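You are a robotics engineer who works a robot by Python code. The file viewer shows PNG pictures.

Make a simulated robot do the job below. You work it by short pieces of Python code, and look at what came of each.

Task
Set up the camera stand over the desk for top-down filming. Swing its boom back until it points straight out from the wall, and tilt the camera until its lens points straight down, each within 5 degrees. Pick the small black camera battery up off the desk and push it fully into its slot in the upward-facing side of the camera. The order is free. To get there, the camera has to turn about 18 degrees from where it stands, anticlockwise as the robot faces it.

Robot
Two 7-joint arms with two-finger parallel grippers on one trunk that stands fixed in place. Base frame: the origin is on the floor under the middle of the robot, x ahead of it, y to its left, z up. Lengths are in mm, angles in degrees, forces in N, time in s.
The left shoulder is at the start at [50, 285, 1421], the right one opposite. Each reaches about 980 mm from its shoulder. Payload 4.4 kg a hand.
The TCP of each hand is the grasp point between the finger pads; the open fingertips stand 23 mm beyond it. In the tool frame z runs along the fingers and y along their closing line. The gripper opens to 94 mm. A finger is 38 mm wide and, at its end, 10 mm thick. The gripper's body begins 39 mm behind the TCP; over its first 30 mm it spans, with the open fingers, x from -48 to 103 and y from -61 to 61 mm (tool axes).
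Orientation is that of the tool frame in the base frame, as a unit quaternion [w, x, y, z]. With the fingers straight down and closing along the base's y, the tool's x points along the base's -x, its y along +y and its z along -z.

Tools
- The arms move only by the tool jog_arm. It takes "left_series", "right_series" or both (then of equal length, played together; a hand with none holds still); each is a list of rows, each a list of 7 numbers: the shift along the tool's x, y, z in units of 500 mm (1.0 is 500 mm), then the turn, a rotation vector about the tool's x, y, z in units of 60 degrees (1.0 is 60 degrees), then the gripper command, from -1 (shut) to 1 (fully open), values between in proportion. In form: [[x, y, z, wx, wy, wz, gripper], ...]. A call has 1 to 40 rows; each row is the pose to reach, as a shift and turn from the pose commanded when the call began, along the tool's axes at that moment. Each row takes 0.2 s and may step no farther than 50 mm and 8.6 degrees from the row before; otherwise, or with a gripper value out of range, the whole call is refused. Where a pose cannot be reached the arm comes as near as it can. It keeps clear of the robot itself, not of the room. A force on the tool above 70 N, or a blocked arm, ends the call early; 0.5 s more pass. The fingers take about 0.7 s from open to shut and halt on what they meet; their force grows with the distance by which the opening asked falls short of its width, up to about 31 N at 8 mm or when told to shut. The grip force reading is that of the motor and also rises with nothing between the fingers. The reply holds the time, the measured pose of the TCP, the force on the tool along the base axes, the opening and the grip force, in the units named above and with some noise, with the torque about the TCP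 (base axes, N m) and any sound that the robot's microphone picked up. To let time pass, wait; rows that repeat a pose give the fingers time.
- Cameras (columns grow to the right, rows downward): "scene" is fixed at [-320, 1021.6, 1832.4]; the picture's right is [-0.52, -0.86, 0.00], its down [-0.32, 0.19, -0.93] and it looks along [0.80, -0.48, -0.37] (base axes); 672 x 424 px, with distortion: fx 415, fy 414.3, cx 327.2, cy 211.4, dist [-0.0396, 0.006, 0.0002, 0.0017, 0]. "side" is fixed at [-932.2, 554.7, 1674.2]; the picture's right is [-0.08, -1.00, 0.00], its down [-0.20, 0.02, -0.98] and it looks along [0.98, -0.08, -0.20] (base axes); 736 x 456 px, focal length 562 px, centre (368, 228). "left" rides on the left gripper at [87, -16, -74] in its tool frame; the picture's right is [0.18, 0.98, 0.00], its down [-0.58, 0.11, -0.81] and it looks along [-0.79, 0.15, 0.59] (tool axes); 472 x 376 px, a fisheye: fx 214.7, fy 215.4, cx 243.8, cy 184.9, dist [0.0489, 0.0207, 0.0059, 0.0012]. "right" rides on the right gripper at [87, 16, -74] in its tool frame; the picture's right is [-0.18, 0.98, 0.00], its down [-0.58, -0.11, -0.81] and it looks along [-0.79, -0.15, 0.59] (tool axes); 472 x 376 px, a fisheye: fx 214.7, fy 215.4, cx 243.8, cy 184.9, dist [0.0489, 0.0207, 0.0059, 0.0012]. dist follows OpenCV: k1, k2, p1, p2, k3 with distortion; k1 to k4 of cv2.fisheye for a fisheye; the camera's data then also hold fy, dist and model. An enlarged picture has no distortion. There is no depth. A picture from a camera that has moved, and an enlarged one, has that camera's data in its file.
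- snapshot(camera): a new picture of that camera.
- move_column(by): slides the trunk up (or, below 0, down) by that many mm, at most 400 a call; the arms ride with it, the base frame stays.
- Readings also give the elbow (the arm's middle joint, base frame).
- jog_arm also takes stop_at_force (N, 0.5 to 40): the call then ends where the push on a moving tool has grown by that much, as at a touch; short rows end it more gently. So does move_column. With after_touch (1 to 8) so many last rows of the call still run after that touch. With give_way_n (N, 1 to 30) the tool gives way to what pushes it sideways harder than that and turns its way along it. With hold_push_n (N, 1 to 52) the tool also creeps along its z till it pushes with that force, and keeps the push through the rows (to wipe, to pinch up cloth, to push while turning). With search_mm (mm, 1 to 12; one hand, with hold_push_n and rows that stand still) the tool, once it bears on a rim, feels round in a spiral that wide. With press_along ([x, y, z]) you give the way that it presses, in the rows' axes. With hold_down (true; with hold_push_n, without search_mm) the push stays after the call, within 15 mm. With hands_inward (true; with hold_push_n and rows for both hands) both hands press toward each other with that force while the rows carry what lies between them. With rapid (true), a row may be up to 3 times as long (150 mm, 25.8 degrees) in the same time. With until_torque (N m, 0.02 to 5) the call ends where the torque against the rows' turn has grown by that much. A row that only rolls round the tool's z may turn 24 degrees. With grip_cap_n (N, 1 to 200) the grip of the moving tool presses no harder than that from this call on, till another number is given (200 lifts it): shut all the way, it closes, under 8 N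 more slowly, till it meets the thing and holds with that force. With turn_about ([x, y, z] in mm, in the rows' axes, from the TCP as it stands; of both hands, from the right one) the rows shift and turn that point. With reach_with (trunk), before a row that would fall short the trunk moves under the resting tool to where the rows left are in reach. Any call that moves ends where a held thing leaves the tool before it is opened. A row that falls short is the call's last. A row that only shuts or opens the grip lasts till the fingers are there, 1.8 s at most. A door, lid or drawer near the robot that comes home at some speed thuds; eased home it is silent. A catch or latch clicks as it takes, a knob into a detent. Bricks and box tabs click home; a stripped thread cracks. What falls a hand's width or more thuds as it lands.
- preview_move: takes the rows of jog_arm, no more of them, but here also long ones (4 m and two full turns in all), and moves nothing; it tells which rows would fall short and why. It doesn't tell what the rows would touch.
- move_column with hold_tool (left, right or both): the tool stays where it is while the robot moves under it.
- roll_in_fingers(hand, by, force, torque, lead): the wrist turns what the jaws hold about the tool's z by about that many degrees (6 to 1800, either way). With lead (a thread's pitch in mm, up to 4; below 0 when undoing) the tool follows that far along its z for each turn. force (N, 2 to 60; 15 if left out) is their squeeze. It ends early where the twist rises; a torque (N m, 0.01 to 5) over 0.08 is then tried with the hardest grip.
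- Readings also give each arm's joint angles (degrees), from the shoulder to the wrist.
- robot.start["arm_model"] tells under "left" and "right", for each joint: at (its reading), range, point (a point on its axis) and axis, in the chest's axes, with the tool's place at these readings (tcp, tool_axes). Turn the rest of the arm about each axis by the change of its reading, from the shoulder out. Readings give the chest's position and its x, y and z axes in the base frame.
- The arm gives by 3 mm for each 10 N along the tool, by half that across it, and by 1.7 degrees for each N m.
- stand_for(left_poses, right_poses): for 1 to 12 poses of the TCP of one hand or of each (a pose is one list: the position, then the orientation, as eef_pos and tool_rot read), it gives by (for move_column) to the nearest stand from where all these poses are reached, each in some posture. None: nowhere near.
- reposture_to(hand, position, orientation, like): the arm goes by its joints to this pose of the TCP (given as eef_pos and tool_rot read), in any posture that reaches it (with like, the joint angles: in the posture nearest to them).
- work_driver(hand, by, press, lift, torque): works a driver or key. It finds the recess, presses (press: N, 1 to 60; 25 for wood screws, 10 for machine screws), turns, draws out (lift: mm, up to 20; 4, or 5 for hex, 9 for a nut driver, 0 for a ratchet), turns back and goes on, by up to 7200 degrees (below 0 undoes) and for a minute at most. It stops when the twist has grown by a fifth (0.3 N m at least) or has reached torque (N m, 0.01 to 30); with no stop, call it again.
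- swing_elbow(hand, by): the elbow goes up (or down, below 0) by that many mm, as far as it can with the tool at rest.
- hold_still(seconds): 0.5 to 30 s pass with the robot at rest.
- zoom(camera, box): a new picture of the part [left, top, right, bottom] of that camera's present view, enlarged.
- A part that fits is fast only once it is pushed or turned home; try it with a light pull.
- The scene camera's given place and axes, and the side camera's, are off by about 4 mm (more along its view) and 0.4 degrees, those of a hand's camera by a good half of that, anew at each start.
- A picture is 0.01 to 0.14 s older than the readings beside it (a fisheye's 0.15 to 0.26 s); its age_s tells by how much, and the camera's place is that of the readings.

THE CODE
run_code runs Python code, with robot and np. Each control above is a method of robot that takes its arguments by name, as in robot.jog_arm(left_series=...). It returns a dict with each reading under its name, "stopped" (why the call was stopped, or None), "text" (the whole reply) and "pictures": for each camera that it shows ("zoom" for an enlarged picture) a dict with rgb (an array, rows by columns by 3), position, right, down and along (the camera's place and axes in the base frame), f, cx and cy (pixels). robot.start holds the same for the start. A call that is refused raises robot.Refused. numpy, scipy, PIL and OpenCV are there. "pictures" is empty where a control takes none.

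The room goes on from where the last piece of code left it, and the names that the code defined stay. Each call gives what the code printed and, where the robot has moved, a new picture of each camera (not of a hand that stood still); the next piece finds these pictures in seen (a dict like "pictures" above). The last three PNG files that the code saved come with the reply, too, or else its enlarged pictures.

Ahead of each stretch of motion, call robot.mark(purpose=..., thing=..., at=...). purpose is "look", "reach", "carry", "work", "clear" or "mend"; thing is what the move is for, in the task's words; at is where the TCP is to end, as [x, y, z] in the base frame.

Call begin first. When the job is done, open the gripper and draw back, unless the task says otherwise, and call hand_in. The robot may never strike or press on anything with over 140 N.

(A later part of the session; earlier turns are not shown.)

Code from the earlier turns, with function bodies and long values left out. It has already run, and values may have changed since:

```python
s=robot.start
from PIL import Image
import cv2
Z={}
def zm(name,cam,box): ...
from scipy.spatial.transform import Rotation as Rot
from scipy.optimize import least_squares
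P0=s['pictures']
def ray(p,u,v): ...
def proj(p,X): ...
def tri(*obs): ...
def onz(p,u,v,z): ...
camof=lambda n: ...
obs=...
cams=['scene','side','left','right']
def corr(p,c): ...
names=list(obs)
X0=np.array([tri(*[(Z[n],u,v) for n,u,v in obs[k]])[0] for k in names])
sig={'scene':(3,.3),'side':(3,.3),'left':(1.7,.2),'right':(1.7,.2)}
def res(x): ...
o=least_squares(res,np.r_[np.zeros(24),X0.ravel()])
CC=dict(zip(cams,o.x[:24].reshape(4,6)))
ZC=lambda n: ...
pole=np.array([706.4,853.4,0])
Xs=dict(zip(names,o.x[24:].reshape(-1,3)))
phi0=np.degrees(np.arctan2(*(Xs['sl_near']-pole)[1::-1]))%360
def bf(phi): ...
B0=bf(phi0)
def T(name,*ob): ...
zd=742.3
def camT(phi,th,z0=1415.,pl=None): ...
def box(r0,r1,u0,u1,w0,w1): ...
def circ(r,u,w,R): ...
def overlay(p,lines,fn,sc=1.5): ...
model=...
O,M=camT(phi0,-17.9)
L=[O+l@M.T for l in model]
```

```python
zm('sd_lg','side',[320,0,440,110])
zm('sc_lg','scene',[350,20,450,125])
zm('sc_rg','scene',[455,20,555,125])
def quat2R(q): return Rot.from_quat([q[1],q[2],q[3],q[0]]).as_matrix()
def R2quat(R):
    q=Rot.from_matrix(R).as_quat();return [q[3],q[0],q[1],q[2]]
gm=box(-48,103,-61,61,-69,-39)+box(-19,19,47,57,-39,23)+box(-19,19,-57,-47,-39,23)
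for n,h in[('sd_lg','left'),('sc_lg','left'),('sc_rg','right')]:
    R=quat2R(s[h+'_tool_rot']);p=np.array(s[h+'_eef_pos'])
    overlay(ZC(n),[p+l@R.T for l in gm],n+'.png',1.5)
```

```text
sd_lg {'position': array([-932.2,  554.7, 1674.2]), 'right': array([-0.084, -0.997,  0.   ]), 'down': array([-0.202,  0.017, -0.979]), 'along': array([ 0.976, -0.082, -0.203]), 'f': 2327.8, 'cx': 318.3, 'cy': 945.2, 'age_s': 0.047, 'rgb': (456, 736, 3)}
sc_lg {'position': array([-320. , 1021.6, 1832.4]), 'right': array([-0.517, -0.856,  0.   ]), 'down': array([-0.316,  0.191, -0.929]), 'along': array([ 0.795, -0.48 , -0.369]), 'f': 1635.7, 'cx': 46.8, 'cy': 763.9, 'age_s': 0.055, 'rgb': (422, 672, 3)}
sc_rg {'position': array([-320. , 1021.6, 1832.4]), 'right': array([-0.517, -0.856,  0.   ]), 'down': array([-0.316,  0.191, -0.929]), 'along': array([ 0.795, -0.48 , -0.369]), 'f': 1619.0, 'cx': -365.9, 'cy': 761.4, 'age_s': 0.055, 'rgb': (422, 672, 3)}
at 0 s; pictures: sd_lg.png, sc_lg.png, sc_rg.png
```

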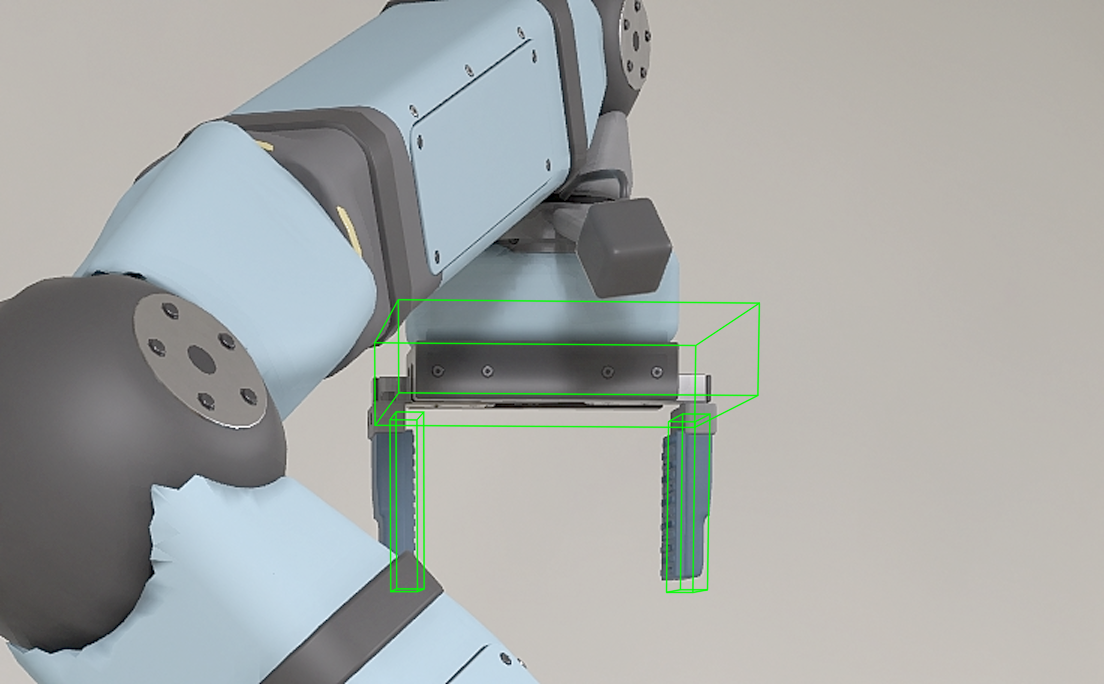

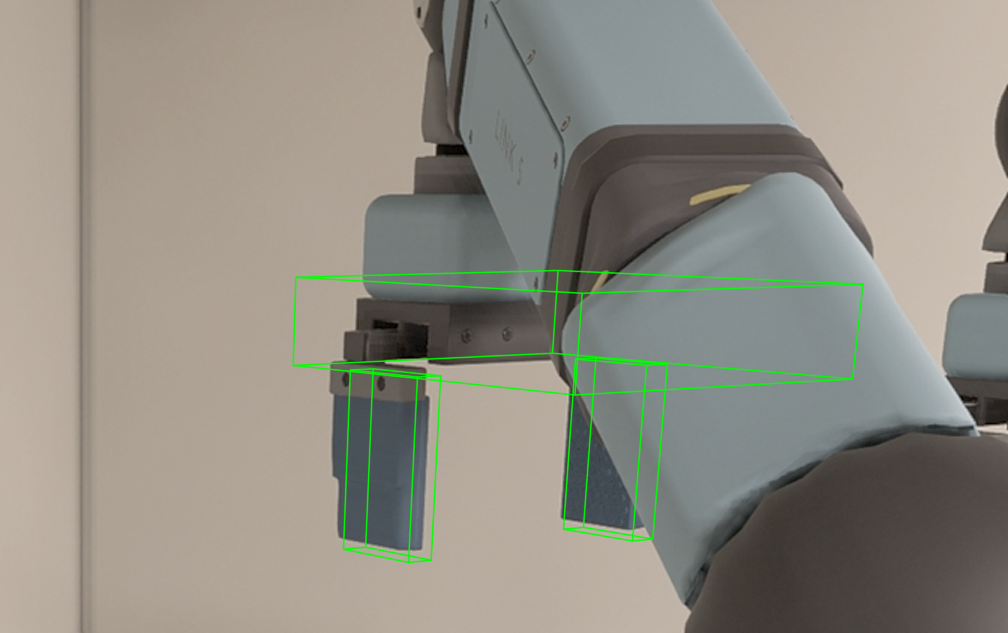

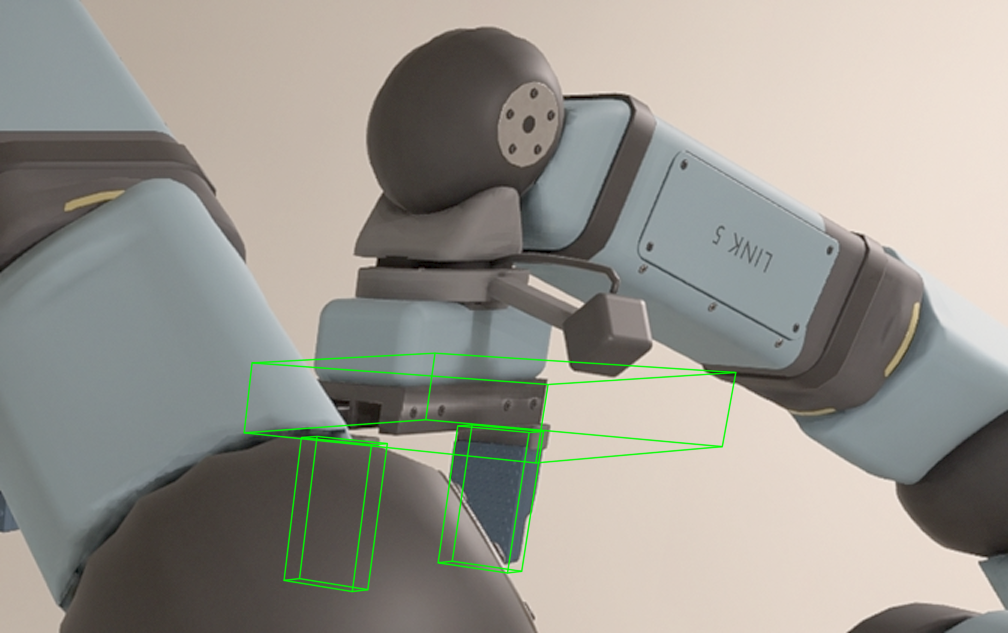

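```python
zm('l_bat2','left',[207,10,237,40])
zm('r_bat2','right',[302,0,332,25])
SC=corr(P0['scene'],CC['scene']);SD=corr(P0['side'],CC['side']);LC=corr(P0['left'],CC['left']);RC=corr(P0['right'],CC['right'])
for pt in [(107,258),(218,297),(108,455),(15,378)]:
    o_,d=ray(SD,*pt)
    print(pt)
    for t in (500,600,700,800,900,1000):
        X=o_+d*t;print('  ',X.round(),proj(SC,X).round(),((X-SC['position'])@SC['along']).round())
print('right panel',tri((SC,331,189),(RC,322,112)),tri((SC,331,189),(LC,198,165)),tri((SC,438,198),(LC,100,78)),tri((SC,438,198),(RC,226,104)),tri((SC,438,198),(RC,283,77)),tri((SC,331,189),(RC,283,77)))
```

```text
l_bat2 {'position': array([ 304.3,  403.1, 1804.5]), 'right': array([-0.183,  0.983, -0.001]), 'down': array([0.582, 0.109, 0.806]), 'along': array([ 0.792,  0.147, -0.592]), 'f': 1760.8, 'cx': 454.1, 'cy': 1795.9, 'age_s': 0.224, 'rgb': (472, 472, 3)}
r_bat2 {'position': array([ 339.2,   94. , 1763.1]), 'right': array([0.183, 0.983, 0.001]), 'down': array([ 0.58 , -0.109,  0.807]), 'along': array([ 0.793, -0.147, -0.591]), 'f': 1760.8, 'cx': -532.2, 'cy': 2026.9, 'age_s': 0.213, 'rgb': (472, 472, 3)}
(107, 258)
   [-478.  728. 1556.] [[2201. 1613.]] 115.0
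   [-387.  762. 1533.] [[893. 759.]] 180.0
   [-296.  797. 1509.] [[624. 618.]] 245.0
   [-205.  832. 1486.] [[467. 539.]] 309.0
   [-114.  866. 1463.] [[361. 484.]] 374.0
   [ -24.  901. 1439.] [[285. 445.]] 439.0
(218, 297)
   [-466.  644. 1517.] [[1296.  858.]] 179.0
   [-372.  662. 1485.] [[843. 625.]] 257.0
   [-279.  680. 1454.] [[656. 539.]] 334.0
   [-186.  698. 1423.] [[536. 485.]] 412.0
   [ -92.  716. 1392.] [[452. 446.]] 489.0
   [   1.  733. 1360.] [[390. 417.]] 567.0
(108, 455)
   [-535.  719. 1417.] [[3408. 3489.]] 124.0
   [-456.  752. 1366.] [[1024. 1183.]] 191.0
   [-377.  785. 1314.] [[686. 902.]] 258.0
   [-298.  818. 1263.] [[529. 794.]] 324.0
   [-218.  851. 1212.] [[426. 729.]] 391.0
   [-139.  884. 1161.] [[353. 681.]] 457.0
(15, 378)
   [-530.  781. 1480.] [[15171. 16577.]] 76.0
   [-450.  827. 1442.] [[1288. 1699.]] 132.0
   [-370.  872. 1403.] [[ 656. 1020.]] 189.0
   [-289.  917. 1364.] [[449. 853.]] 246.0
   [-209.  963. 1326.] [[323. 762.]] 303.0
   [-129. 1008. 1287.] [[236. 699.]] 360.0
right panel (array([ 742.034,  293.792, 1341.633]), array([92.758, 92.758])) (array([ 773.908,  358.357, 1404.894]), array([0.512, 0.512])) (array([ 518.685,  137.823, 1412.011]), array([0.097, 0.097])) (array([ 605.117,   17.704, 1353.29 ]), array([21.132, 21.132])) (array([ 518.079,  132.402, 1408.649]), array([4.552, 4.552])) (array([ 660.651,  256.3  , 1355.98 ]), array([158.466, 158.466]))
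at 0 s; pictures: 023_zoom.png, 024_zoom.png
```

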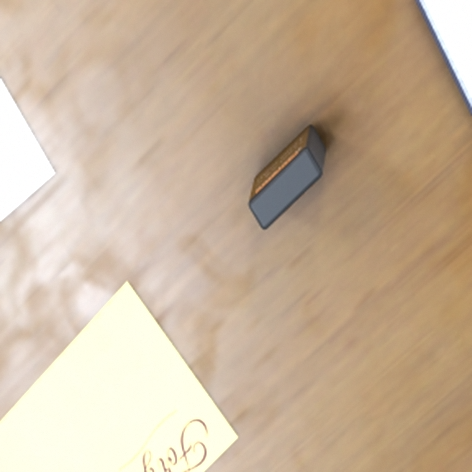

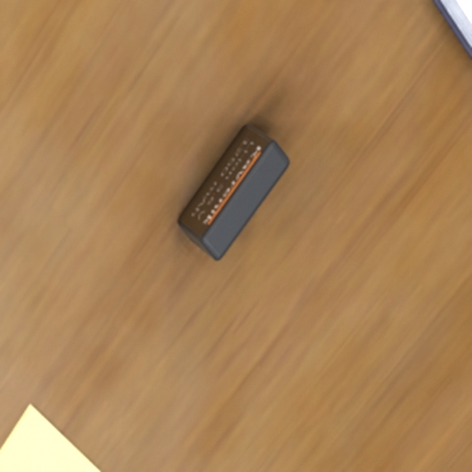

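```python
for n,pts in[('l_bat2',[(248,203),(308,147),(323,173),(264,230)]),('r_bat2',[(201,240),(273,140),(291,163),(218,262)])]:
    q=np.array([onz(ZC(n),*t,782.6) for t in pts]);d=(q[1]-q[0]+q[2]-q[3])/2;e=(q[3]-q[0]+q[2]-q[1])/2
    print(q.mean(0),np.linalg.norm(d),np.linalg.norm(e),np.degrees(np.arctan2(d[1],d[0])))
from scipy.spatial.transform import Slerp
from scipy.interpolate import CubicSpline, PchipInterpolator
last=s
def pose(h='left',r=None):
    r=r or last;return np.array(r[h+'_eef_pos'],float),quat2R(r[h+'_tool_rot'])
def Rdown(xdeg):
    a=np.radians(xdeg);x=np.array([np.cos(a),np.sin(a),0]);z=np.array([0,0,-1.]);return np.stack([x,np.cross(z,x),z],1)
def gcmd(mm): return float(np.clip(mm/47-1,-1,1))
def torows(p0,R0,poses):
    return [list(R0.T@(p-p0)/500)+list(Rot.from_matrix(R0.T@R).as_rotvec()/np.radians(60))+[g] for p,R,g in poses]
def path(p0,R0,g0,wps,vmax=42,wmax=7,ramp=3,ramp_end=None):
    # smooth path through way points (p,R,g), eased at both ends
    ramp_end=ramp if ramp_end is None else ramp_end
    P=np.array([p0]+[w[0] for w in wps],float);Rs=[R0]+[w[1] for w in wps];G=[g0]+[w[2] for w in wps]
    RV=np.array([Rot.from_matrix(R@R0.T).as_rotvec() for R in Rs])
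    k=np.r_[0,np.cumsum(np.maximum(np.linalg.norm(np.diff(P,axis=0),axis=1)/vmax,np.degrees(np.linalg.norm(np.diff(RV,axis=0),axis=1))/wmax)+1e-6)]
    fp=PchipInterpolator(k,P);fr=PchipInterpolator(k,RV)
    tt=np.linspace(0,k[-1],1500)
    ds=np.maximum(np.linalg.norm(np.diff(fp(tt),axis=0),axis=1)/vmax,np.degrees(np.linalg.norm(np.diff(fr(tt),axis=0),axis=1))/wmax)+1e-9
    S=np.r_[0,np.cumsum(ds)]
    n=1
    while True:
        v=np.minimum(1,np.minimum((np.arange(n)+.7)/ramp,(n-np.arange(n)-.3)/ramp_end))
        if v.sum()>=S[-1]:break
        n+=1
    ti=np.interp(np.cumsum(v)/v.sum()*S[-1],S,tt)
    return [(fp(t),Rot.from_rotvec(fr(t)).as_matrix()@R0,float(np.interp(t,k,G))) for t in ti]
def show(r,h='left'):
    print('stopped',r['stopped'],'t',r['time_s'])
    for k in r:
        if k.startswith(h) or k=='chest position':print(' ',k,r[k])
def rtz(r,t,z,phi=225.):
    B=bf(phi);return pole+B[0]*r+B[1]*t+[0,0,z]
p0,R0=pose()
tgt=rtz(235,0,1610,phi0)
ps=path(p0,R0,1,[(tgt,Rdown(phi0),gcmd(70))])
rows=torows(p0,R0,ps);print(len(rows),tgt)
more=[(rtz(235,0,1521,phi0),Rdown(phi0),0),(rtz(235,0,1521,210),Rdown(210),0),(rtz(235,0,1521,225),Rdown(225),0)]
pv=robot.preview_move(left_series=rows+torows(p0,R0,more));print(pv)
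```

```text
[522.566 368.033 782.6  ] 33.1941023299136 10.660976443689798 134.76031812823624
[522.838 367.051 782.6  ] 32.93334563925665 10.90001217785662 134.933792567964
13 [ 479.618  791.795 1610.   ]
{'stopped': None, 'text': 'every row is in reach', 'every row is in reach': '', 'pictures': {}}
at 0 s; pictures: scene, side
```

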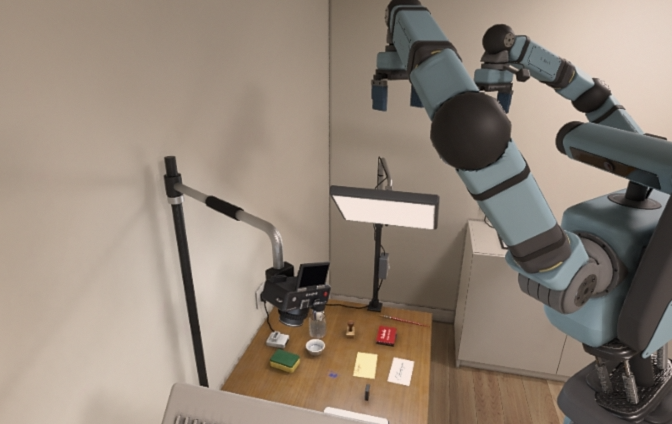

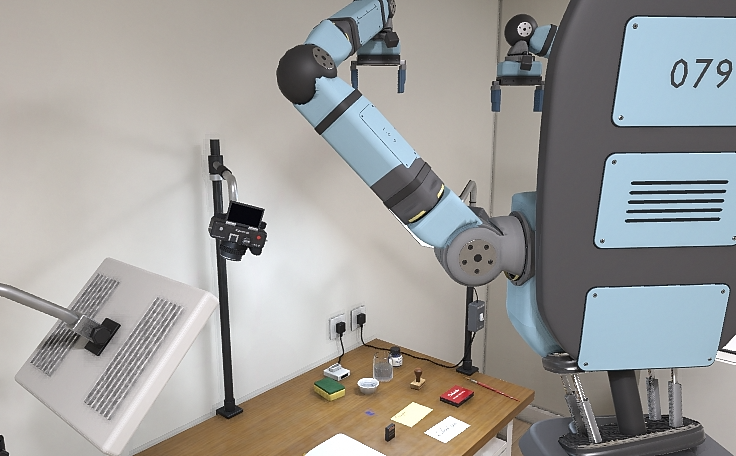

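```python
AM=s['arm_model']
def fk(q,h='left',chest=(0,0,1420.1)):
    m=AM[h];R=np.eye(3);t=np.zeros(3);pts=[]
    for i in range(7):
        a=np.array(m['axis'][i]);p=np.array(m['point'][i]);pts.append(R@p+t)
        Ri=Rot.from_rotvec(a/np.linalg.norm(a)*np.radians(q[i]-m['at'][i])).as_matrix()
        t=R@(p-Ri@p)+t;R=R@Ri
    return R@np.array(m['tcp'])+t+chest,R@np.array(m['tool_axes']).T,np.array(pts)+chest
robot.mark(purpose='reach',thing='boom of the camera stand',at=list(rtz(235,0,1521,phi0)))
last=robot.jog_arm(left_series=rows);show(last)
print(fk(last['left_joint angles'])[0])
H1=last['pictures']['left']
zm('l1_a','left',[150,0,350,200])
Image.fromarray(Z['l1_a']['rgb']).save('a.png')
```

```text
stopped None t 3.4
  left_eef_pos [479.6, 792.4, 1611.9]
  left_tool_rot [-0.001, -0.133, 0.991, 0.001]
  left_wrist_force [-0.3, 0.6, -0.6]
  left_torque [-0.02, -0.03, -0.01]
  left_finger_gap 70.0
  left_gripper_force 0.0
  left_joint angles [-15.4, 126.5, 11.3, 52.8, 122.6, -105.1, -8.8]
  left_elbow [134.6, 618.8, 1660.2]
  left joints allow a turn about the tool's z of [160.0, -190.0]
  chest position [-0.0, -0.1, 1420.0]
[ 479.157  792.189 1611.292]
Traceback (most recent call last):
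  File "code13", line 13, in <module>
    H1=last['pictures']['left']
       ~~~~~~~~~~~~~~~~^^^^^^^^
KeyError: 'left'
at 3 s; pictures: scene, left, side
```

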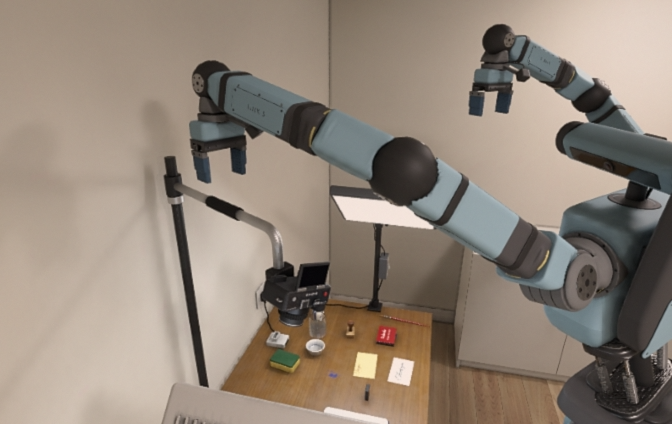

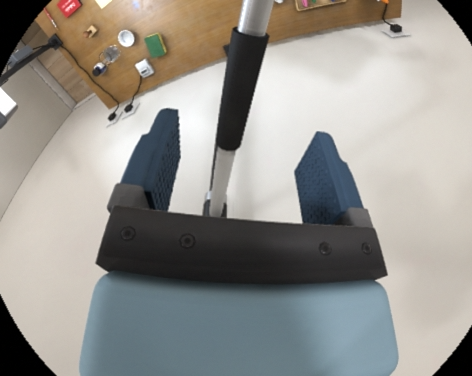

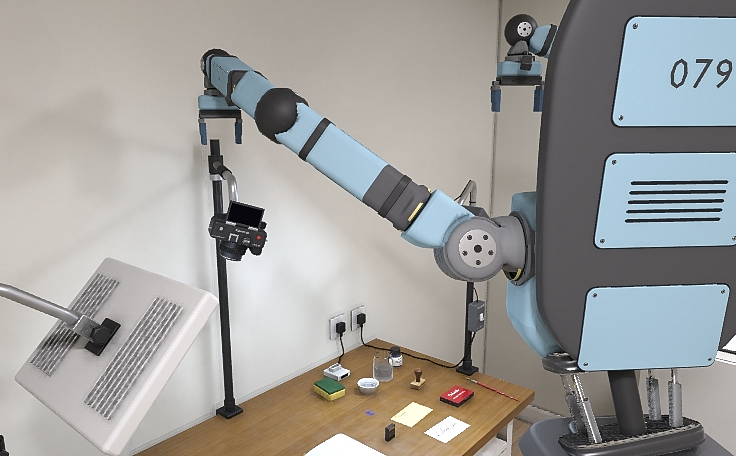

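```python
print(seen.keys(),last['pictures'].keys())
S1=last
zm('l_1a','left',[170,10,320,160])
zm('sc_g1','scene',[170,120,280,190])
zm('sd_g1','side',[170,90,280,160])
print(proj(Z['l_1a'],[Xs['sl_near'],Xs['sl_far']]))
```

```text
dict_keys(['scene', 'right', 'left', 'side']) dict_keys([])
l_1a {'position': array([ 400. ,  754.6, 1685. ]), 'right': array([-0.438,  0.899,  0.001]), 'down': array([0.532, 0.258, 0.807]), 'along': array([ 0.725,  0.354, -0.591]), 'f': 514.4, 'cx': 231.9, 'cy': 531.5, 'age_s': 0.236, 'rgb': (472, 472, 3)}
sc_g1 {'position': array([-320. , 1021.6, 1832.4]), 'right': array([-0.517, -0.856,  0.   ]), 'down': array([-0.316,  0.191, -0.929]), 'along': array([ 0.795, -0.48 , -0.369]), 'f': 2471.2, 'cx': 949.3, 'cy': 549.9, 'age_s': 0.034, 'rgb': (422, 672, 3)}
sd_g1 {'position': array([-932.2,  554.7, 1674.2]), 'right': array([-0.084, -0.997,  0.   ]), 'down': array([-0.202,  0.017, -0.979]), 'along': array([ 0.976, -0.082, -0.203]), 'f': 3658.0, 'cx': 1299.5, 'cy': 899.0, 'age_s': 0.026, 'rgb': (456, 736, 3)}
[[259.649 109.692]
 [200.75  437.932]]
at 3 s; pictures: 029_zoom.png, 030_zoom.png, 031_zoom.png
```

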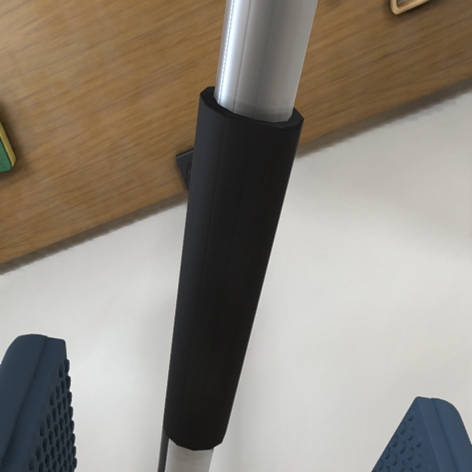

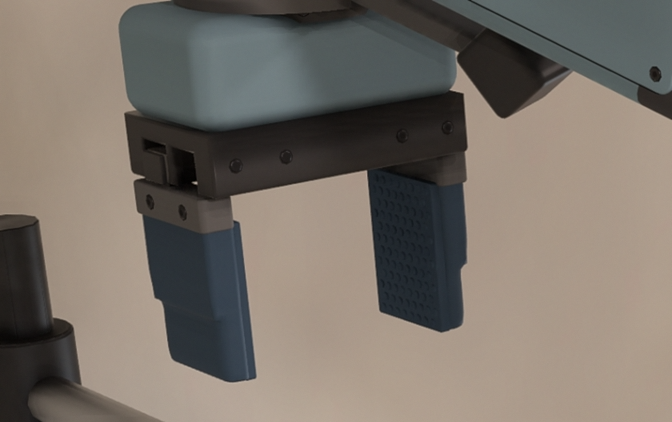

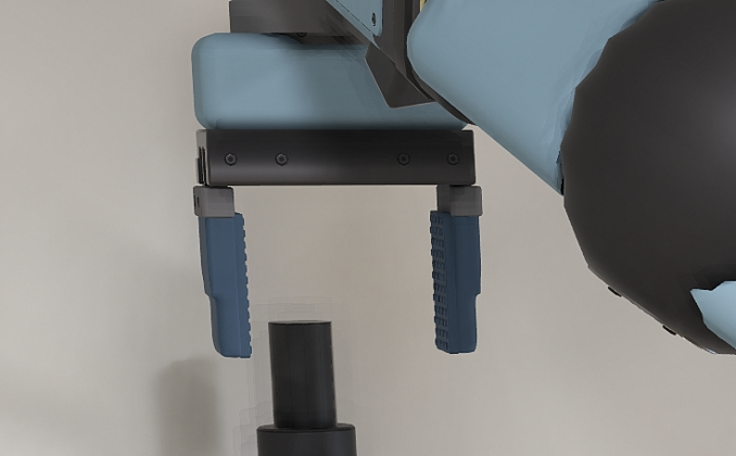

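```python
def corr2(p,c):
    q=dict(p);A=np.stack([p['right'],p['down'],p['along']],1)
    U,_,Vt=np.linalg.svd(A);A=U@Vt
    A2=A@Rot.from_rotvec(np.radians(c[3:])).as_matrix()
    q['position']=np.array(p['position'])+A@c[:3]
    q['right'],q['down'],q['along']=A2.T
    return q
Z['l_0']=P0['left'];Z['r_0']=P0['right']
obs['sl_near'].append(('l_1a',252.5,107));obs['sl_far'].append(('l_1a',196,436))
obs['card']=[('sd_cam2',205,112),('l_cam2',309,329),('sc_cam2',200,125)]
obs['scrTL']=[('sc_cam2',354,50),('sd_cam2',306,36),('l_cam2',389,236)]
names=list(obs)
f15=lambda L:[((u+.5)/1.5-.5,(v+.5)/1.5-.5) for u,v in L]
scr=[('sd_lg',pose('left',s),f15([(438,372),(488,371),(608,372),(657,372)])),
('sc_lg',pose('left',s),f15([(466,335),(507,335)])),
('sc_rg',pose('right',s),f15([(414,412),(441,411),(508,405),(533,404)])),
('sc_g1',pose('left',S1),[(236,166),(285,157),(402,136),(448,128)]),
('sd_g1',pose('left',S1),[(231,159),(282,159),(404,159),(453,159)])]
handscr=[('l_0',pose('left',s),[(367,247),(325,248),(187,241),(128,233)]),('r_0',pose('right',s),[(355,222),(298,230),(167,238),(126,239)])]
tips=[('sc_g1',pose('left',S1),[([19,35,23],(256,380)),([19,-35,23],(442,333)),([-19,-35,23],(380,313))]),
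('sd_g1',pose('left',S1),[([19,35,23],(252,358)),([19,-35,23],(448,353))])]
shots={'l_1a':1}
def res(x):
    C=x[:24].reshape(4,6);sx,sz,y1,y2=x[24:28];N=x[28:46].reshape(3,6);X=x[46:].reshape(-1,3);r=[]
    def cam(n):
        p=corr2(Z[n],C[cams.index(camof(n))])
        if camof(n)=='left':p=corr2(p,N[shots.get(n,0)])
        if camof(n)=='right':p=corr2(p,N[2])
        return p
    cache={}
    def cm(n):
        if n not in cache:cache[n]=cam(n)
        return cache[n]
    for i,k in enumerate(names):
        for n,u,v in obs[k]:
            w=1 if k[0] in 'yw' else 2
            r+=list((proj(cm(n),X[i])[0]-[u,v])/w)
    SP=np.array([[sx,y1,sz],[sx,y2,sz],[sx,-y2,sz],[sx,-y1,sz]])
    for n,(p,R),L in scr:
        r+=list(((proj(cm(n),p+SP[:len(L)]@R.T)-L)/2.5).ravel())
    for n,(p,R),L in handscr:
        r+=list(((proj(cm(n),p+SP@R.T)-L)/4).ravel())
    for n,(p,R),L in tips:
        r+=list(((proj(cm(n),p+np.array([l[0] for l in L])@R.T)-[l[1] for l in L])/4).ravel())
    for i,c in enumerate(cams):
        r+=list(C[i,:3]/sig[c][0])+list(C[i,3:]/sig[c][1])
    r+=list((N/[.5,.5,.5,.1,.1,.1]).ravel())
    return np.array(r)
X0=np.array([tri(*[(ZC(n),u,v) for n,u,v in obs[k]])[0] for k in names])
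o2=least_squares(res,np.r_[np.zeros(24),20,-58,42,23,np.zeros(18),X0.ravel()])
C2=dict(zip(cams,o2.x[:24].reshape(4,6)));print(C2,o2.x[24:28],o2.x[28:46].reshape(3,6))
Xs=dict(zip(names,o2.x[46:].reshape(-1,3)))
for k in Xs:print(k,Xs[k])
print(np.round(o2.fun,1))
ZC=lambda n:corr2(Z[n],C2[camof(n)])
print('base',onz(ZC('sd_base'),271,331,Xs['y1'][2]+10),onz(ZC('l_desk'),262,280,Xs['y1'][2]+10),onz(ZC('r_desk'),256,249,Xs['y1'][2]+10))
```

```text
{'scene': array([ 1.958, -0.897,  2.016, -0.004, -0.456,  0.063]), 'side': array([-0.119,  1.239,  2.427, -0.262,  0.071,  0.118]), 'left': array([-0.701, -2.108,  1.687, -0.199, -0.064,  0.058]), 'right': array([-1.001,  0.197, -0.872,  0.165, -0.184, -0.002])} [ 26.406 -49.075  39.375  21.656] [[-0.031 -0.148  0.198 -0.055 -0.015  0.018]
 [-0.029 -0.035 -0.053  0.005 -0.001 -0.004]
 [-0.087  0.017 -0.075  0.041 -0.046 -0.001]]
y1 [629.104 352.726 738.666]
y2 [578.456 296.16  738.18 ]
y3 [673.048 211.085 738.366]
y4 [723.849 267.469 738.456]
w1 [545.775 262.766 738.283]
w2 [488.344 213.395 738.562]
w3 [572.14  116.836 738.136]
w4 [629.259 166.308 738.416]
rec [ 249.913  686.803 1405.584]
on [ 229.367  760.584 1430.821]
ptop [ 709.637  850.323 1589.382]
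sl_far [ 545.593  807.614 1519.864]
sl_near [ 435.834  777.11  1518.97 ]
bat [523.683 367.607 779.454]
card [ 271.435  779.431 1458.262]
scrTL [ 239.82   740.502 1488.124]
[-0.   0.1  0.  -0.1  0.5 -0.2 -0.5  0.1  0.4  0.1  0.2  0.1 -0.3 -0.1 -0.2  0.3 -1.2 -0.2  0.   0.1  0.1  0.3  0.1 -0.2  0.2 -0.2  0.6  0.   0.
  0.  -0.1 -0.1 -1.1 -0.1 -0.1 -0.1 -0.2 -0.2 -0.3 -0.  -0.4 -0.2 -0.1  0.5 -0.  -0.1  0.1 -0.   0.6  0.1  0.5  0.1 -0.3  0.1 -0.1  0.2  0.1 -0.4
  0.4 -0.1  0.   0.2 -0.1 -0.2  0.  -0.  -0.8 -0.3  0.4  0.2 -0.2 -0.8  0.  -0.1 -0.1  0.1 -0.   0.1  0.  -0.1  0.6  0.2 -0.4  0.1 -0.1  0.6  0.1
  0.1 -0.6 -0.9 -0.1  0.4 -0.2 -0.6 -0.1 -0.2 -0.2  0.1  0.3 -0.1  0.  -0.3  0.3  0.3 -0.4 -0.2 -0.2  0.2  0.4  0.1  0.8  0.9 -0.2 -0.6  0.4  1.2
 -0.1  0.2 -0.2  0.6 -0.1  0.5 -0.1  0.5  0.1  0.7 -0.   0.3 -0.3 -0.1 -0.1 -0.4 -0.4 -0.1 -0.1 -0.3  0.  -0.2  0.4 -0.2  0.  -0.3 -0.4 -0.4  0.1
 -0.1  0.  -0.2  0.1 -0.3  0.1 -0.3 -0.  -0.2  0.1 -0.3 -0.1 -0.6 -0.2 -0.5  0.1  0.2  0.1 -0.  -0.3  0.2 -0.2  0.1  1.1 -0.1 -0.4  0.4 -0.7  0.1
  0.5  0.2 -0.   0.5  0.7 -0.3  0.7 -0.  -1.5  0.2 -0.   0.4  0.8 -0.9  0.2  0.4 -0.4 -1.2  1.  -1.  -0.3  0.3 -0.6  0.1 -0.5  0.8 -0.9 -0.  -0.1
 -0.3  0.4 -0.5 -0.2  0.2 -0.1 -0.1 -0.1  0.  -0.  -0.  -0.2  0.  -0.2  0.4 -0.5 -0. ]
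base [707.685 852.393 748.666] [708.85  848.544 748.666] [710.161 854.019 748.666]
at 3 s; pictures: none, as the robot has not moved
```

```python
pole=np.array([709.2,851.,0]);phi0=195.1
p0,R0=pose()
tg=rtz(235,0,1519.5,phi0)
ps=path(p0,R0,gcmd(70),[(tg,Rdown(phi0),gcmd(60))],vmax=30,ramp=2)
ps.append((tg,Rdown(phi0),-1))
last=robot.jog_arm(left_series=torows(p0,R0,ps),grip_cap_n=20);show(last)
```

```text
stopped None t 6.6
  left_eef_pos [483.2, 788.7, 1519.4]
  left_tool_rot [0.003, -0.132, 0.991, 0.0]
  left_wrist_force [-0.2, -0.5, -0.5]
  left_torque [0.03, -0.01, 0.13]
  left_finger_gap 26.9
  left_gripper_force 18.6
  left_joint angles [-11.6, 119.5, 7.4, 65.1, 118.7, -96.7, -3.0]
  left_elbow [108.8, 647.8, 1622.6]
  left joints allow a turn about the tool's z of [170.0, -190.0]
  chest position [-0.0, -0.2, 1420.5]
at 7 s; pictures: scene, left, side
```

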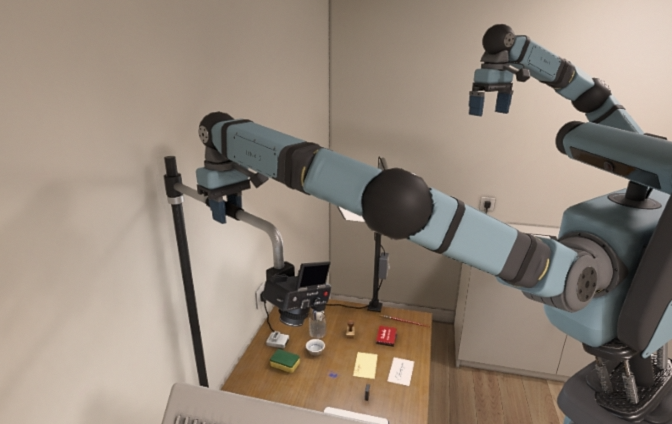

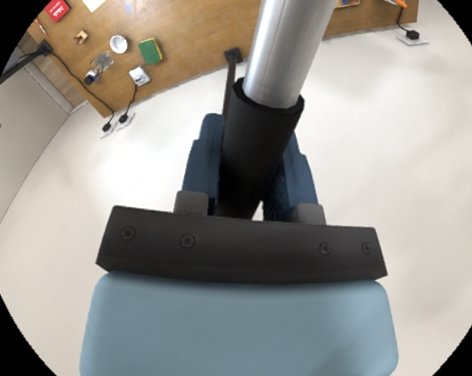

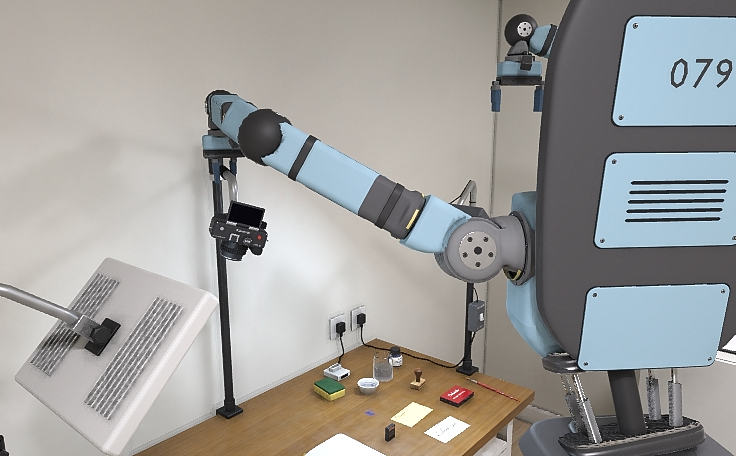

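```python
p0,R0=tg,Rdown(phi0)
n=22
e=np.minimum(1,np.minimum((np.arange(n)+.7)/3,(n-np.arange(n)-.3)/3));e=np.cumsum(e)/e.sum()
ps=[(rtz(235,0,1519.5,a),Rdown(a),-1) for a in phi0+(225.2-phi0)*e]
robot.mark(purpose='work',thing='boom of the camera stand',at=list(ps[-1][0]))
last=robot.jog_arm(left_series=torows(p0,R0,ps),stop_at_force=30);show(last);print(last['text'])
print(ps[-1][0])
```

```text
stopped None t 12.4
  left_eef_pos [542.9, 685.7, 1517.3]
  left_tool_rot [0.002, -0.383, 0.924, -0.001]
  left_wrist_force [-1.3, 2.2, 0.8]
  left_torque [0.1, -0.08, -0.09]
  left_finger_gap 26.9
  left_gripper_force 18.4
  left_joint angles [-17.7, 128.3, 9.3, 72.4, 128.2, -90.1, 36.9]
  left_elbow [149.7, 613.1, 1665.2]
  left joints allow a turn about the tool's z of [210.0, -150.0]
  chest position [-0.2, -0.5, 1421.1]
time_s: 12.4
left_eef_pos: [542.9, 685.7, 1517.3]
left_tool_rot: [0.002, -0.383, 0.924, -0.001]
left_wrist_force: [-1.3, 2.2, 0.8]
left_torque: [0.1, -0.08, -0.09]
left_finger_gap: 26.9
left_gripper_force: 18.4
left_joint angles: [-17.7, 128.3, 9.3, 72.4, 128.2, -90.1, 36.9]
left_elbow: [149.7, 613.1, 1665.2]
right_eef_pos: [426.2, 78.0, 1689.5]
right_tool_rot: [-0.001, 0.0, 1.0, 0.0]
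right_wrist_force: [0.2, -0.3, 0.1]
right_torque: [0.0, -0.01, -0.01]
right_finger_gap: 94.0
right_gripper_force: 0.1
right_joint angles: [131.5, 3.3, -79.5, 74.7, -50.9, 110.0, -97.4]
right_elbow: [365.9, -291.1, 1701.8]
left joints allow a turn about the tool's z of: [210.0, -150.0]
trunk travel left (down, up): [-500.0, 63.0]
chest position: [-0.2, -0.5, 1421.1]
chest axes: [[1.0, 0.0, 0.0001], [0.0, 1.0, -0.0006], [-0.0001, 0.0006, 1.0]]
[ 543.611  684.251 1519.5  ]
at 12 s; pictures: scene, left, side
```

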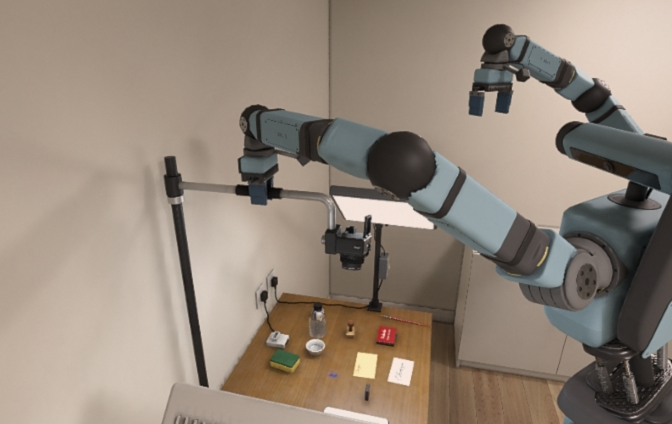

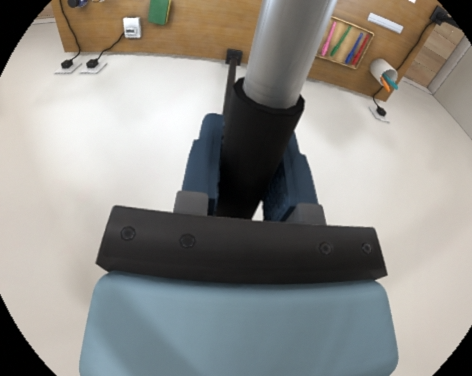

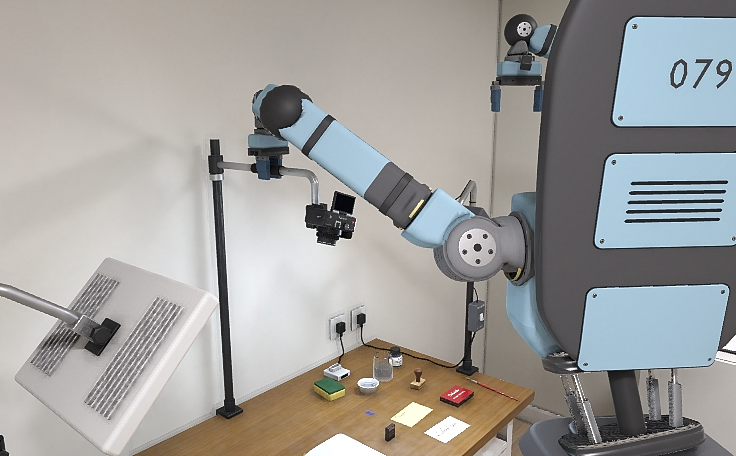

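```python
S2=last
zm('sc_c2','scene',[310,205,390,280]);zm('sd_c2','side',[290,180,375,250]);zm('l_2a','left',[30,10,440,110])
model=box(420,486,-57,57,-18,18)+circ(452,0,-60,23.5)+circ(452,0,-40,29)+circ(452,0,-18,30)+box(428,447,17,55,18,31)+box(431,441,-56.5,-24,18,28)+box(478,483,-38,37,20,66)
O,M=camT(224.9,-17.9,1413.5)
L=[O+l@M.T for l in model]
for n in['sc_c2','sd_c2']:overlay(ZC(n),L,n+'.png',1.5)
overlay(ZC('l_2a'),[np.array([rtz(-30,t,738.4) for t in np.linspace(-900,900,20)])],'l_2a.png',2)
```

```text
sc_c2 {'position': array([-320. , 1021.6, 1832.4]), 'right': array([-0.517, -0.856,  0.   ]), 'down': array([-0.316,  0.191, -0.929]), 'along': array([ 0.795, -0.48 , -0.369]), 'f': 2331.4, 'cx': 207.8, 'cy': 35.7, 'age_s': 0.045, 'rgb': (422, 672, 3)}
sd_c2 {'position': array([-932.2,  554.7, 1674.2]), 'right': array([-0.084, -0.997,  0.   ]), 'down': array([-0.202,  0.017, -0.979]), 'along': array([ 0.976, -0.082, -0.203]), 'f': 3658.0, 'cx': 599.3, 'cy': 312.7, 'age_s': 0.036, 'rgb': (456, 736, 3)}
l_2a {'position': array([ 492.8,  612.6, 1592.3]), 'right': array([-0.825,  0.566, -0.006]), 'down': array([0.329, 0.488, 0.808]), 'along': array([ 0.46 ,  0.664, -0.589]), 'f': 129.7, 'cx': 278.0, 'cy': 278.0, 'age_s': 0.247, 'rgb': (472, 472, 3)}
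at 12 s; pictures: sc_c2.png, sd_c2.png, l_2a.png
```

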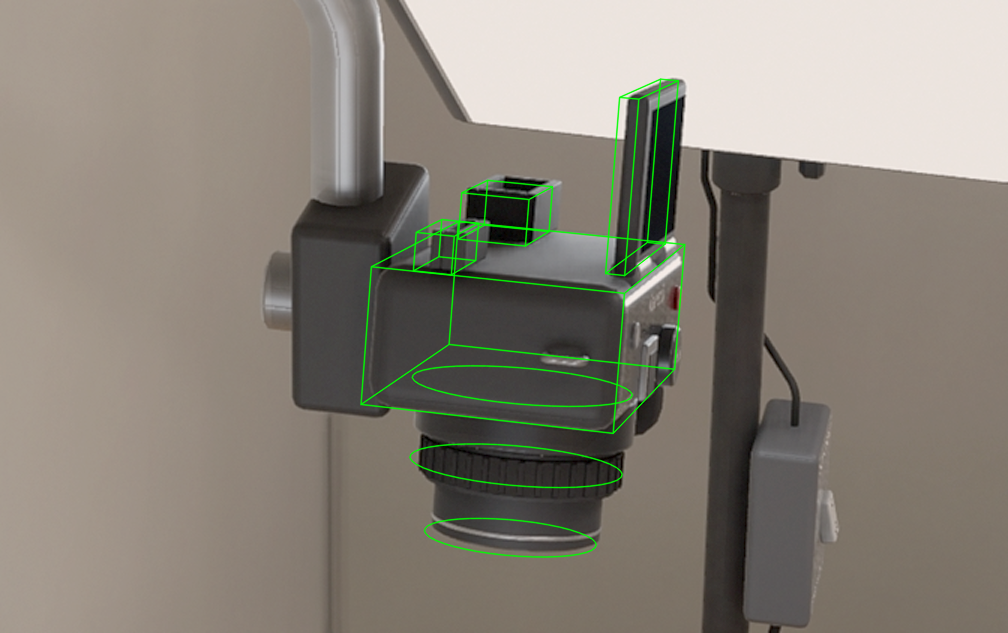

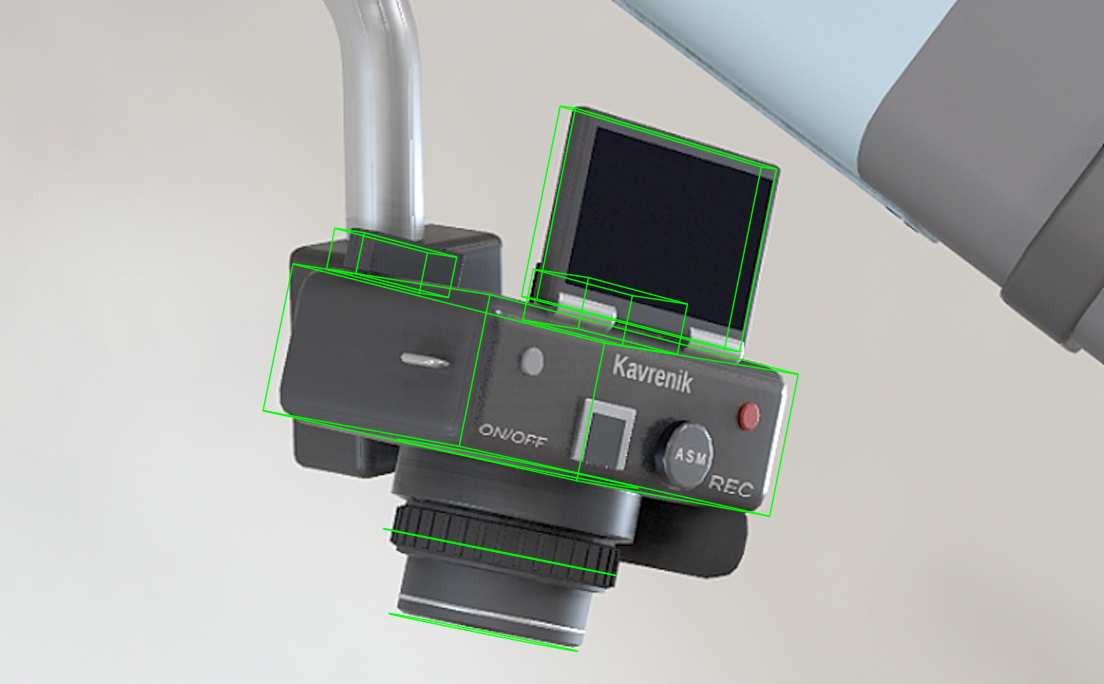

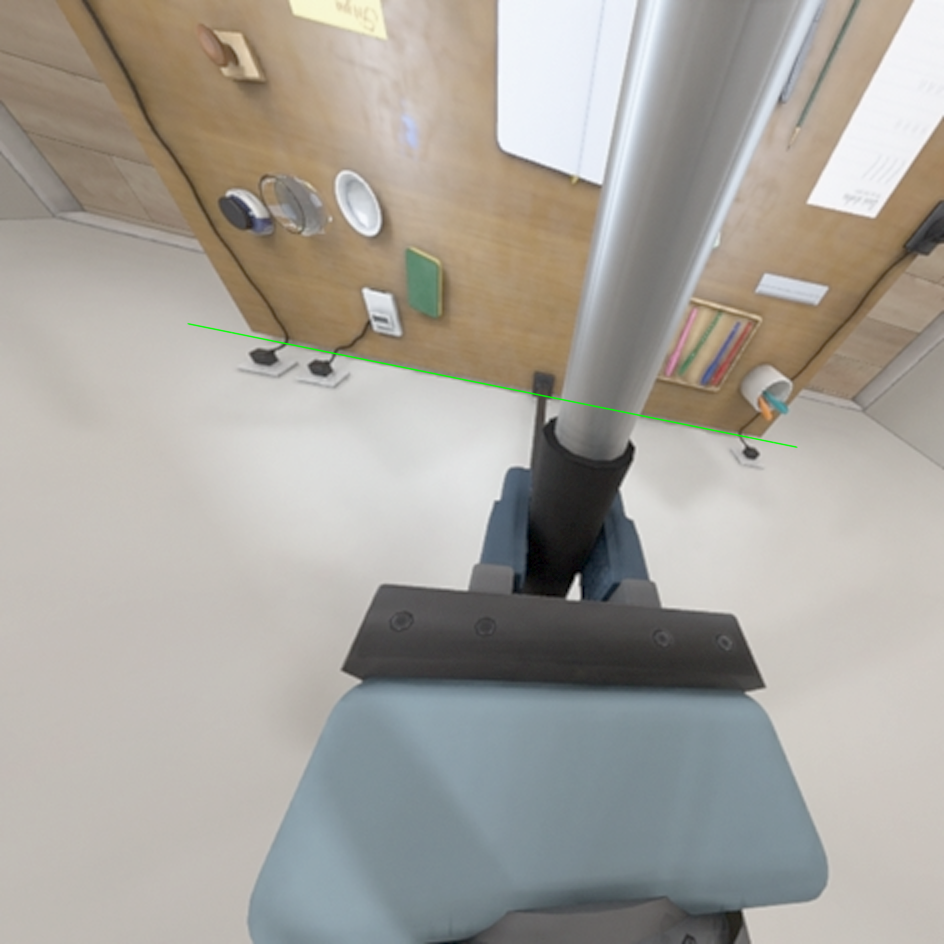

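```python
# fit pole, boom angles and camera features to both boom positions
feat={
'rec':[('sc_cam2',494,218),('sd_cam2',490,277),('l_cam2',188,242),('sd_c2',*f15([(748,416)])[0]),('sc_c2',*f15([(676,298)])[0])],
'on':[('sc_cam2',318,248),('sd_cam2',246,219),('sd_c2',*f15([(532,361)])[0]),('sc_c2',*f15([(636,333)])[0])],
'lugL':[('sd_cam2',172,211),('sc_cam2',233,254),('sd_c2',*f15([(422,359)])[0]),('sc_c2',*f15([(565,360)])[0])],
'cardFL':[('sd_cam2',205,112),('l_cam2',309,329),('sc_cam2',200,125),('sc_c2',*f15([(464,238)])[0]),('sd_c2',*f15([(376,234)])[0])],
'slotFR':[('sd_cam2',541,187),('l_cam2',127,325),('sc_c2',*f15([(563,181)])[0])],
'slotRR':[('sd_cam2',531,175),('l_cam2',112,361),('sc_c2',*f15([(495,176)])[0])],
'slotFL':[('l_cam2',194,323),('sc_c2',*f15([(538,196)])[0])],
'slotRL':[('l_cam2',174,357),('sc_c2',*f15([(469,189)])[0]),('sd_c2',*f15([(536,263)])[0])],
'dial':[('sd_cam2',412,302),('sc_cam2',446,269),('sd_c2',*f15([(691,455)])[0])],
'lens':[('sd_cam2',306,412),('sc_cam2',298,372),('sd_c2',*f15([(490,629)])[0]),('sc_c2',*f15([(516,537)])[0])],
}
fn=list(feat);ZCc={n:ZC(n) for f in feat.values() for n,_,_ in f}
def r3(x):
    r=[]
    for i,k in enumerate(fn):
        for n,u,v in feat[k]:
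            O,M=camT(x[0] if n.endswith('_c2') else phi0,-17.9,1413.5)
            r+=list(proj(ZCc[n],O+M@x[1+3*i:4+3*i])[0]-[u,v])
    return np.array(r)
o3=least_squares(r3,np.r_[225,np.tile([450,0,0],len(fn))]);print(o3.x[0])
for k,X in zip(fn,o3.x[1:].reshape(-1,3)):print(k,X)
print(o3.fun.round(0))
def atrt(n,u,v,t):
    o_,d=ray(ZC(n),*f15([(u,v)])[0]);B=bf(225);a=B@(o_-pole);b=B@d;return a+b*(t-a[1])/b[1]
print('axle',atrt('sc_c2',267,290,0),'tube',atrt('sc_c2',315,160,0),atrt('sc_c2',383,160,0))
p0,R0=rtz(235,0,1519.5,225.2),Rdown(225.2)
wp=[(rtz(236,0,1572),Rdown(225),gcmd(55)),(rtz(370,-42,1592),Rdown(170),gcmd(20)),(rtz(460,-60,1545),Rdown(135),-1),(rtz(462,-58,1497),Rdown(135),-1)]
ps=[(p0,R0,gcmd(55))]+path(p0,R0,gcmd(55),wp,vmax=36,wmax=7.5)
rows=torows(p0,R0,ps);print(len(rows))
print(robot.preview_move(left_series=rows+torows(p0,R0,[(rtz(462,-66,1454),Rdown(135),-1)]))['text'])
```

```text
225.09266454379494
rec [486.736  39.236   4.401]
on [487.156 -41.309   4.921]
lugL [472.487 -62.22   -0.347]
cardFL [442.365 -56.494  28.296]
slotFR [449.336  55.969  31.964]
slotRR [429.789  55.397  32.178]
slotFL [449.278  15.872  31.641]
slotRL [430.357  14.147  31.897]
dial [491.217  15.869  -8.441]
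lens [452.98   -0.852 -59.539]
[-1.  0.  1.  1. -0. -2. -0. -0. -1. -1.  1.  0. -0.  0.  0. -1. -1.  0. -0. -0.  0.  0.  0.  1. -0. -1. -1.  2. -0. -1.  3.  3. -2. -3. -2. -2.  2.
  1.  3.  1. -1.  0. -0.  1.  0. -1. -1. -1. -0. -1. -1. -0.  0.  0. -0. -0.  0.  0.  0.  0.  1.  0. -1. -0. -1.  0.  2.  2. -1.  0. -1. -2.]
axle [ 378.652    0.    1413.715] tube [ 392.527    0.    1454.385] [ 411.507    0.    1456.34 ]
19
every row is in reach
at 12 s; pictures: scene, side
```

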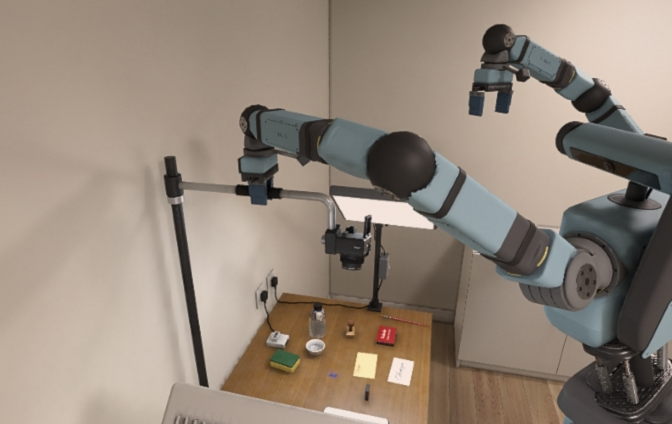

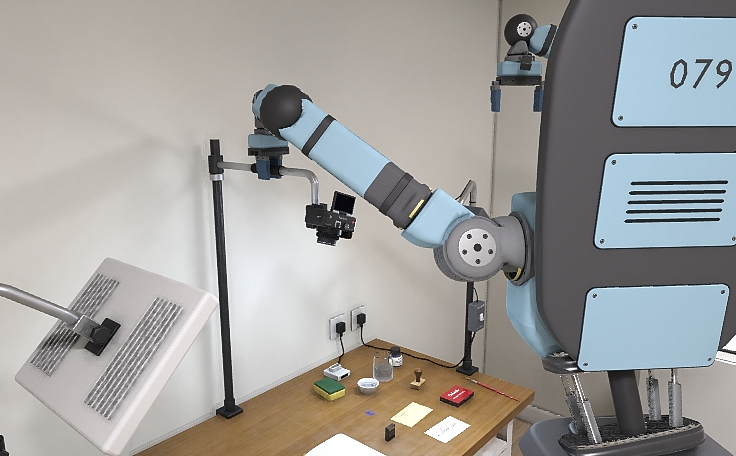

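```python
robot.mark(purpose='clear',thing='boom of the camera stand',at=list(rtz(236,0,1572)))
last=robot.jog_arm(left_series=rows[:1]);show(last)
robot.mark(purpose='reach',thing='camera',at=list(rtz(462,-58,1497)))
last=robot.jog_arm(left_series=rows[1:],grip_cap_n=200);show(last);S3=last
cmd=(ps[-1][0],ps[-1][1])
```

```text
stopped None t 13.4
  left_eef_pos [543.1, 685.3, 1517.5]
  left_tool_rot [0.003, -0.383, 0.924, -0.002]
  left_wrist_force [-0.2, -0.1, 1.0]
  left_mean force [-0.26, 1.15, 0.15]
  left_torque [0.04, 0.0, 0.01]
  left_finger_gap 54.9
  left_gripper_force 0.0
  left_joint angles [-17.7, 128.3, 9.3, 72.4, 128.3, -90.1, 36.9]
  left_elbow [149.7, 613.1, 1665.2]
  left joints allow a turn about the tool's z of [210.0, -150.0]
  chest position [-0.2, -0.8, 1421.1]
stopped None t 17.4
  left_eef_pos [339.7, 564.2, 1496.3]
  left_tool_rot [0.0, 0.382, 0.924, 0.0]
  left_wrist_force [-0.3, -0.2, 0.4]
  left_torque [0.01, 0.01, -0.01]
  left_finger_gap 0.0
  left_gripper_force 24.0
  left_joint angles [32.3, 121.6, -16.2, 116.1, 122.5, -95.0, -30.8]
  left_elbow [-49.9, 644.6, 1612.5]
  left joints allow a turn about the tool's z of [150.0, -220.0]
  chest position [1.0, -0.2, 1420.8]
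at 17 s; pictures: scene, left, side
```

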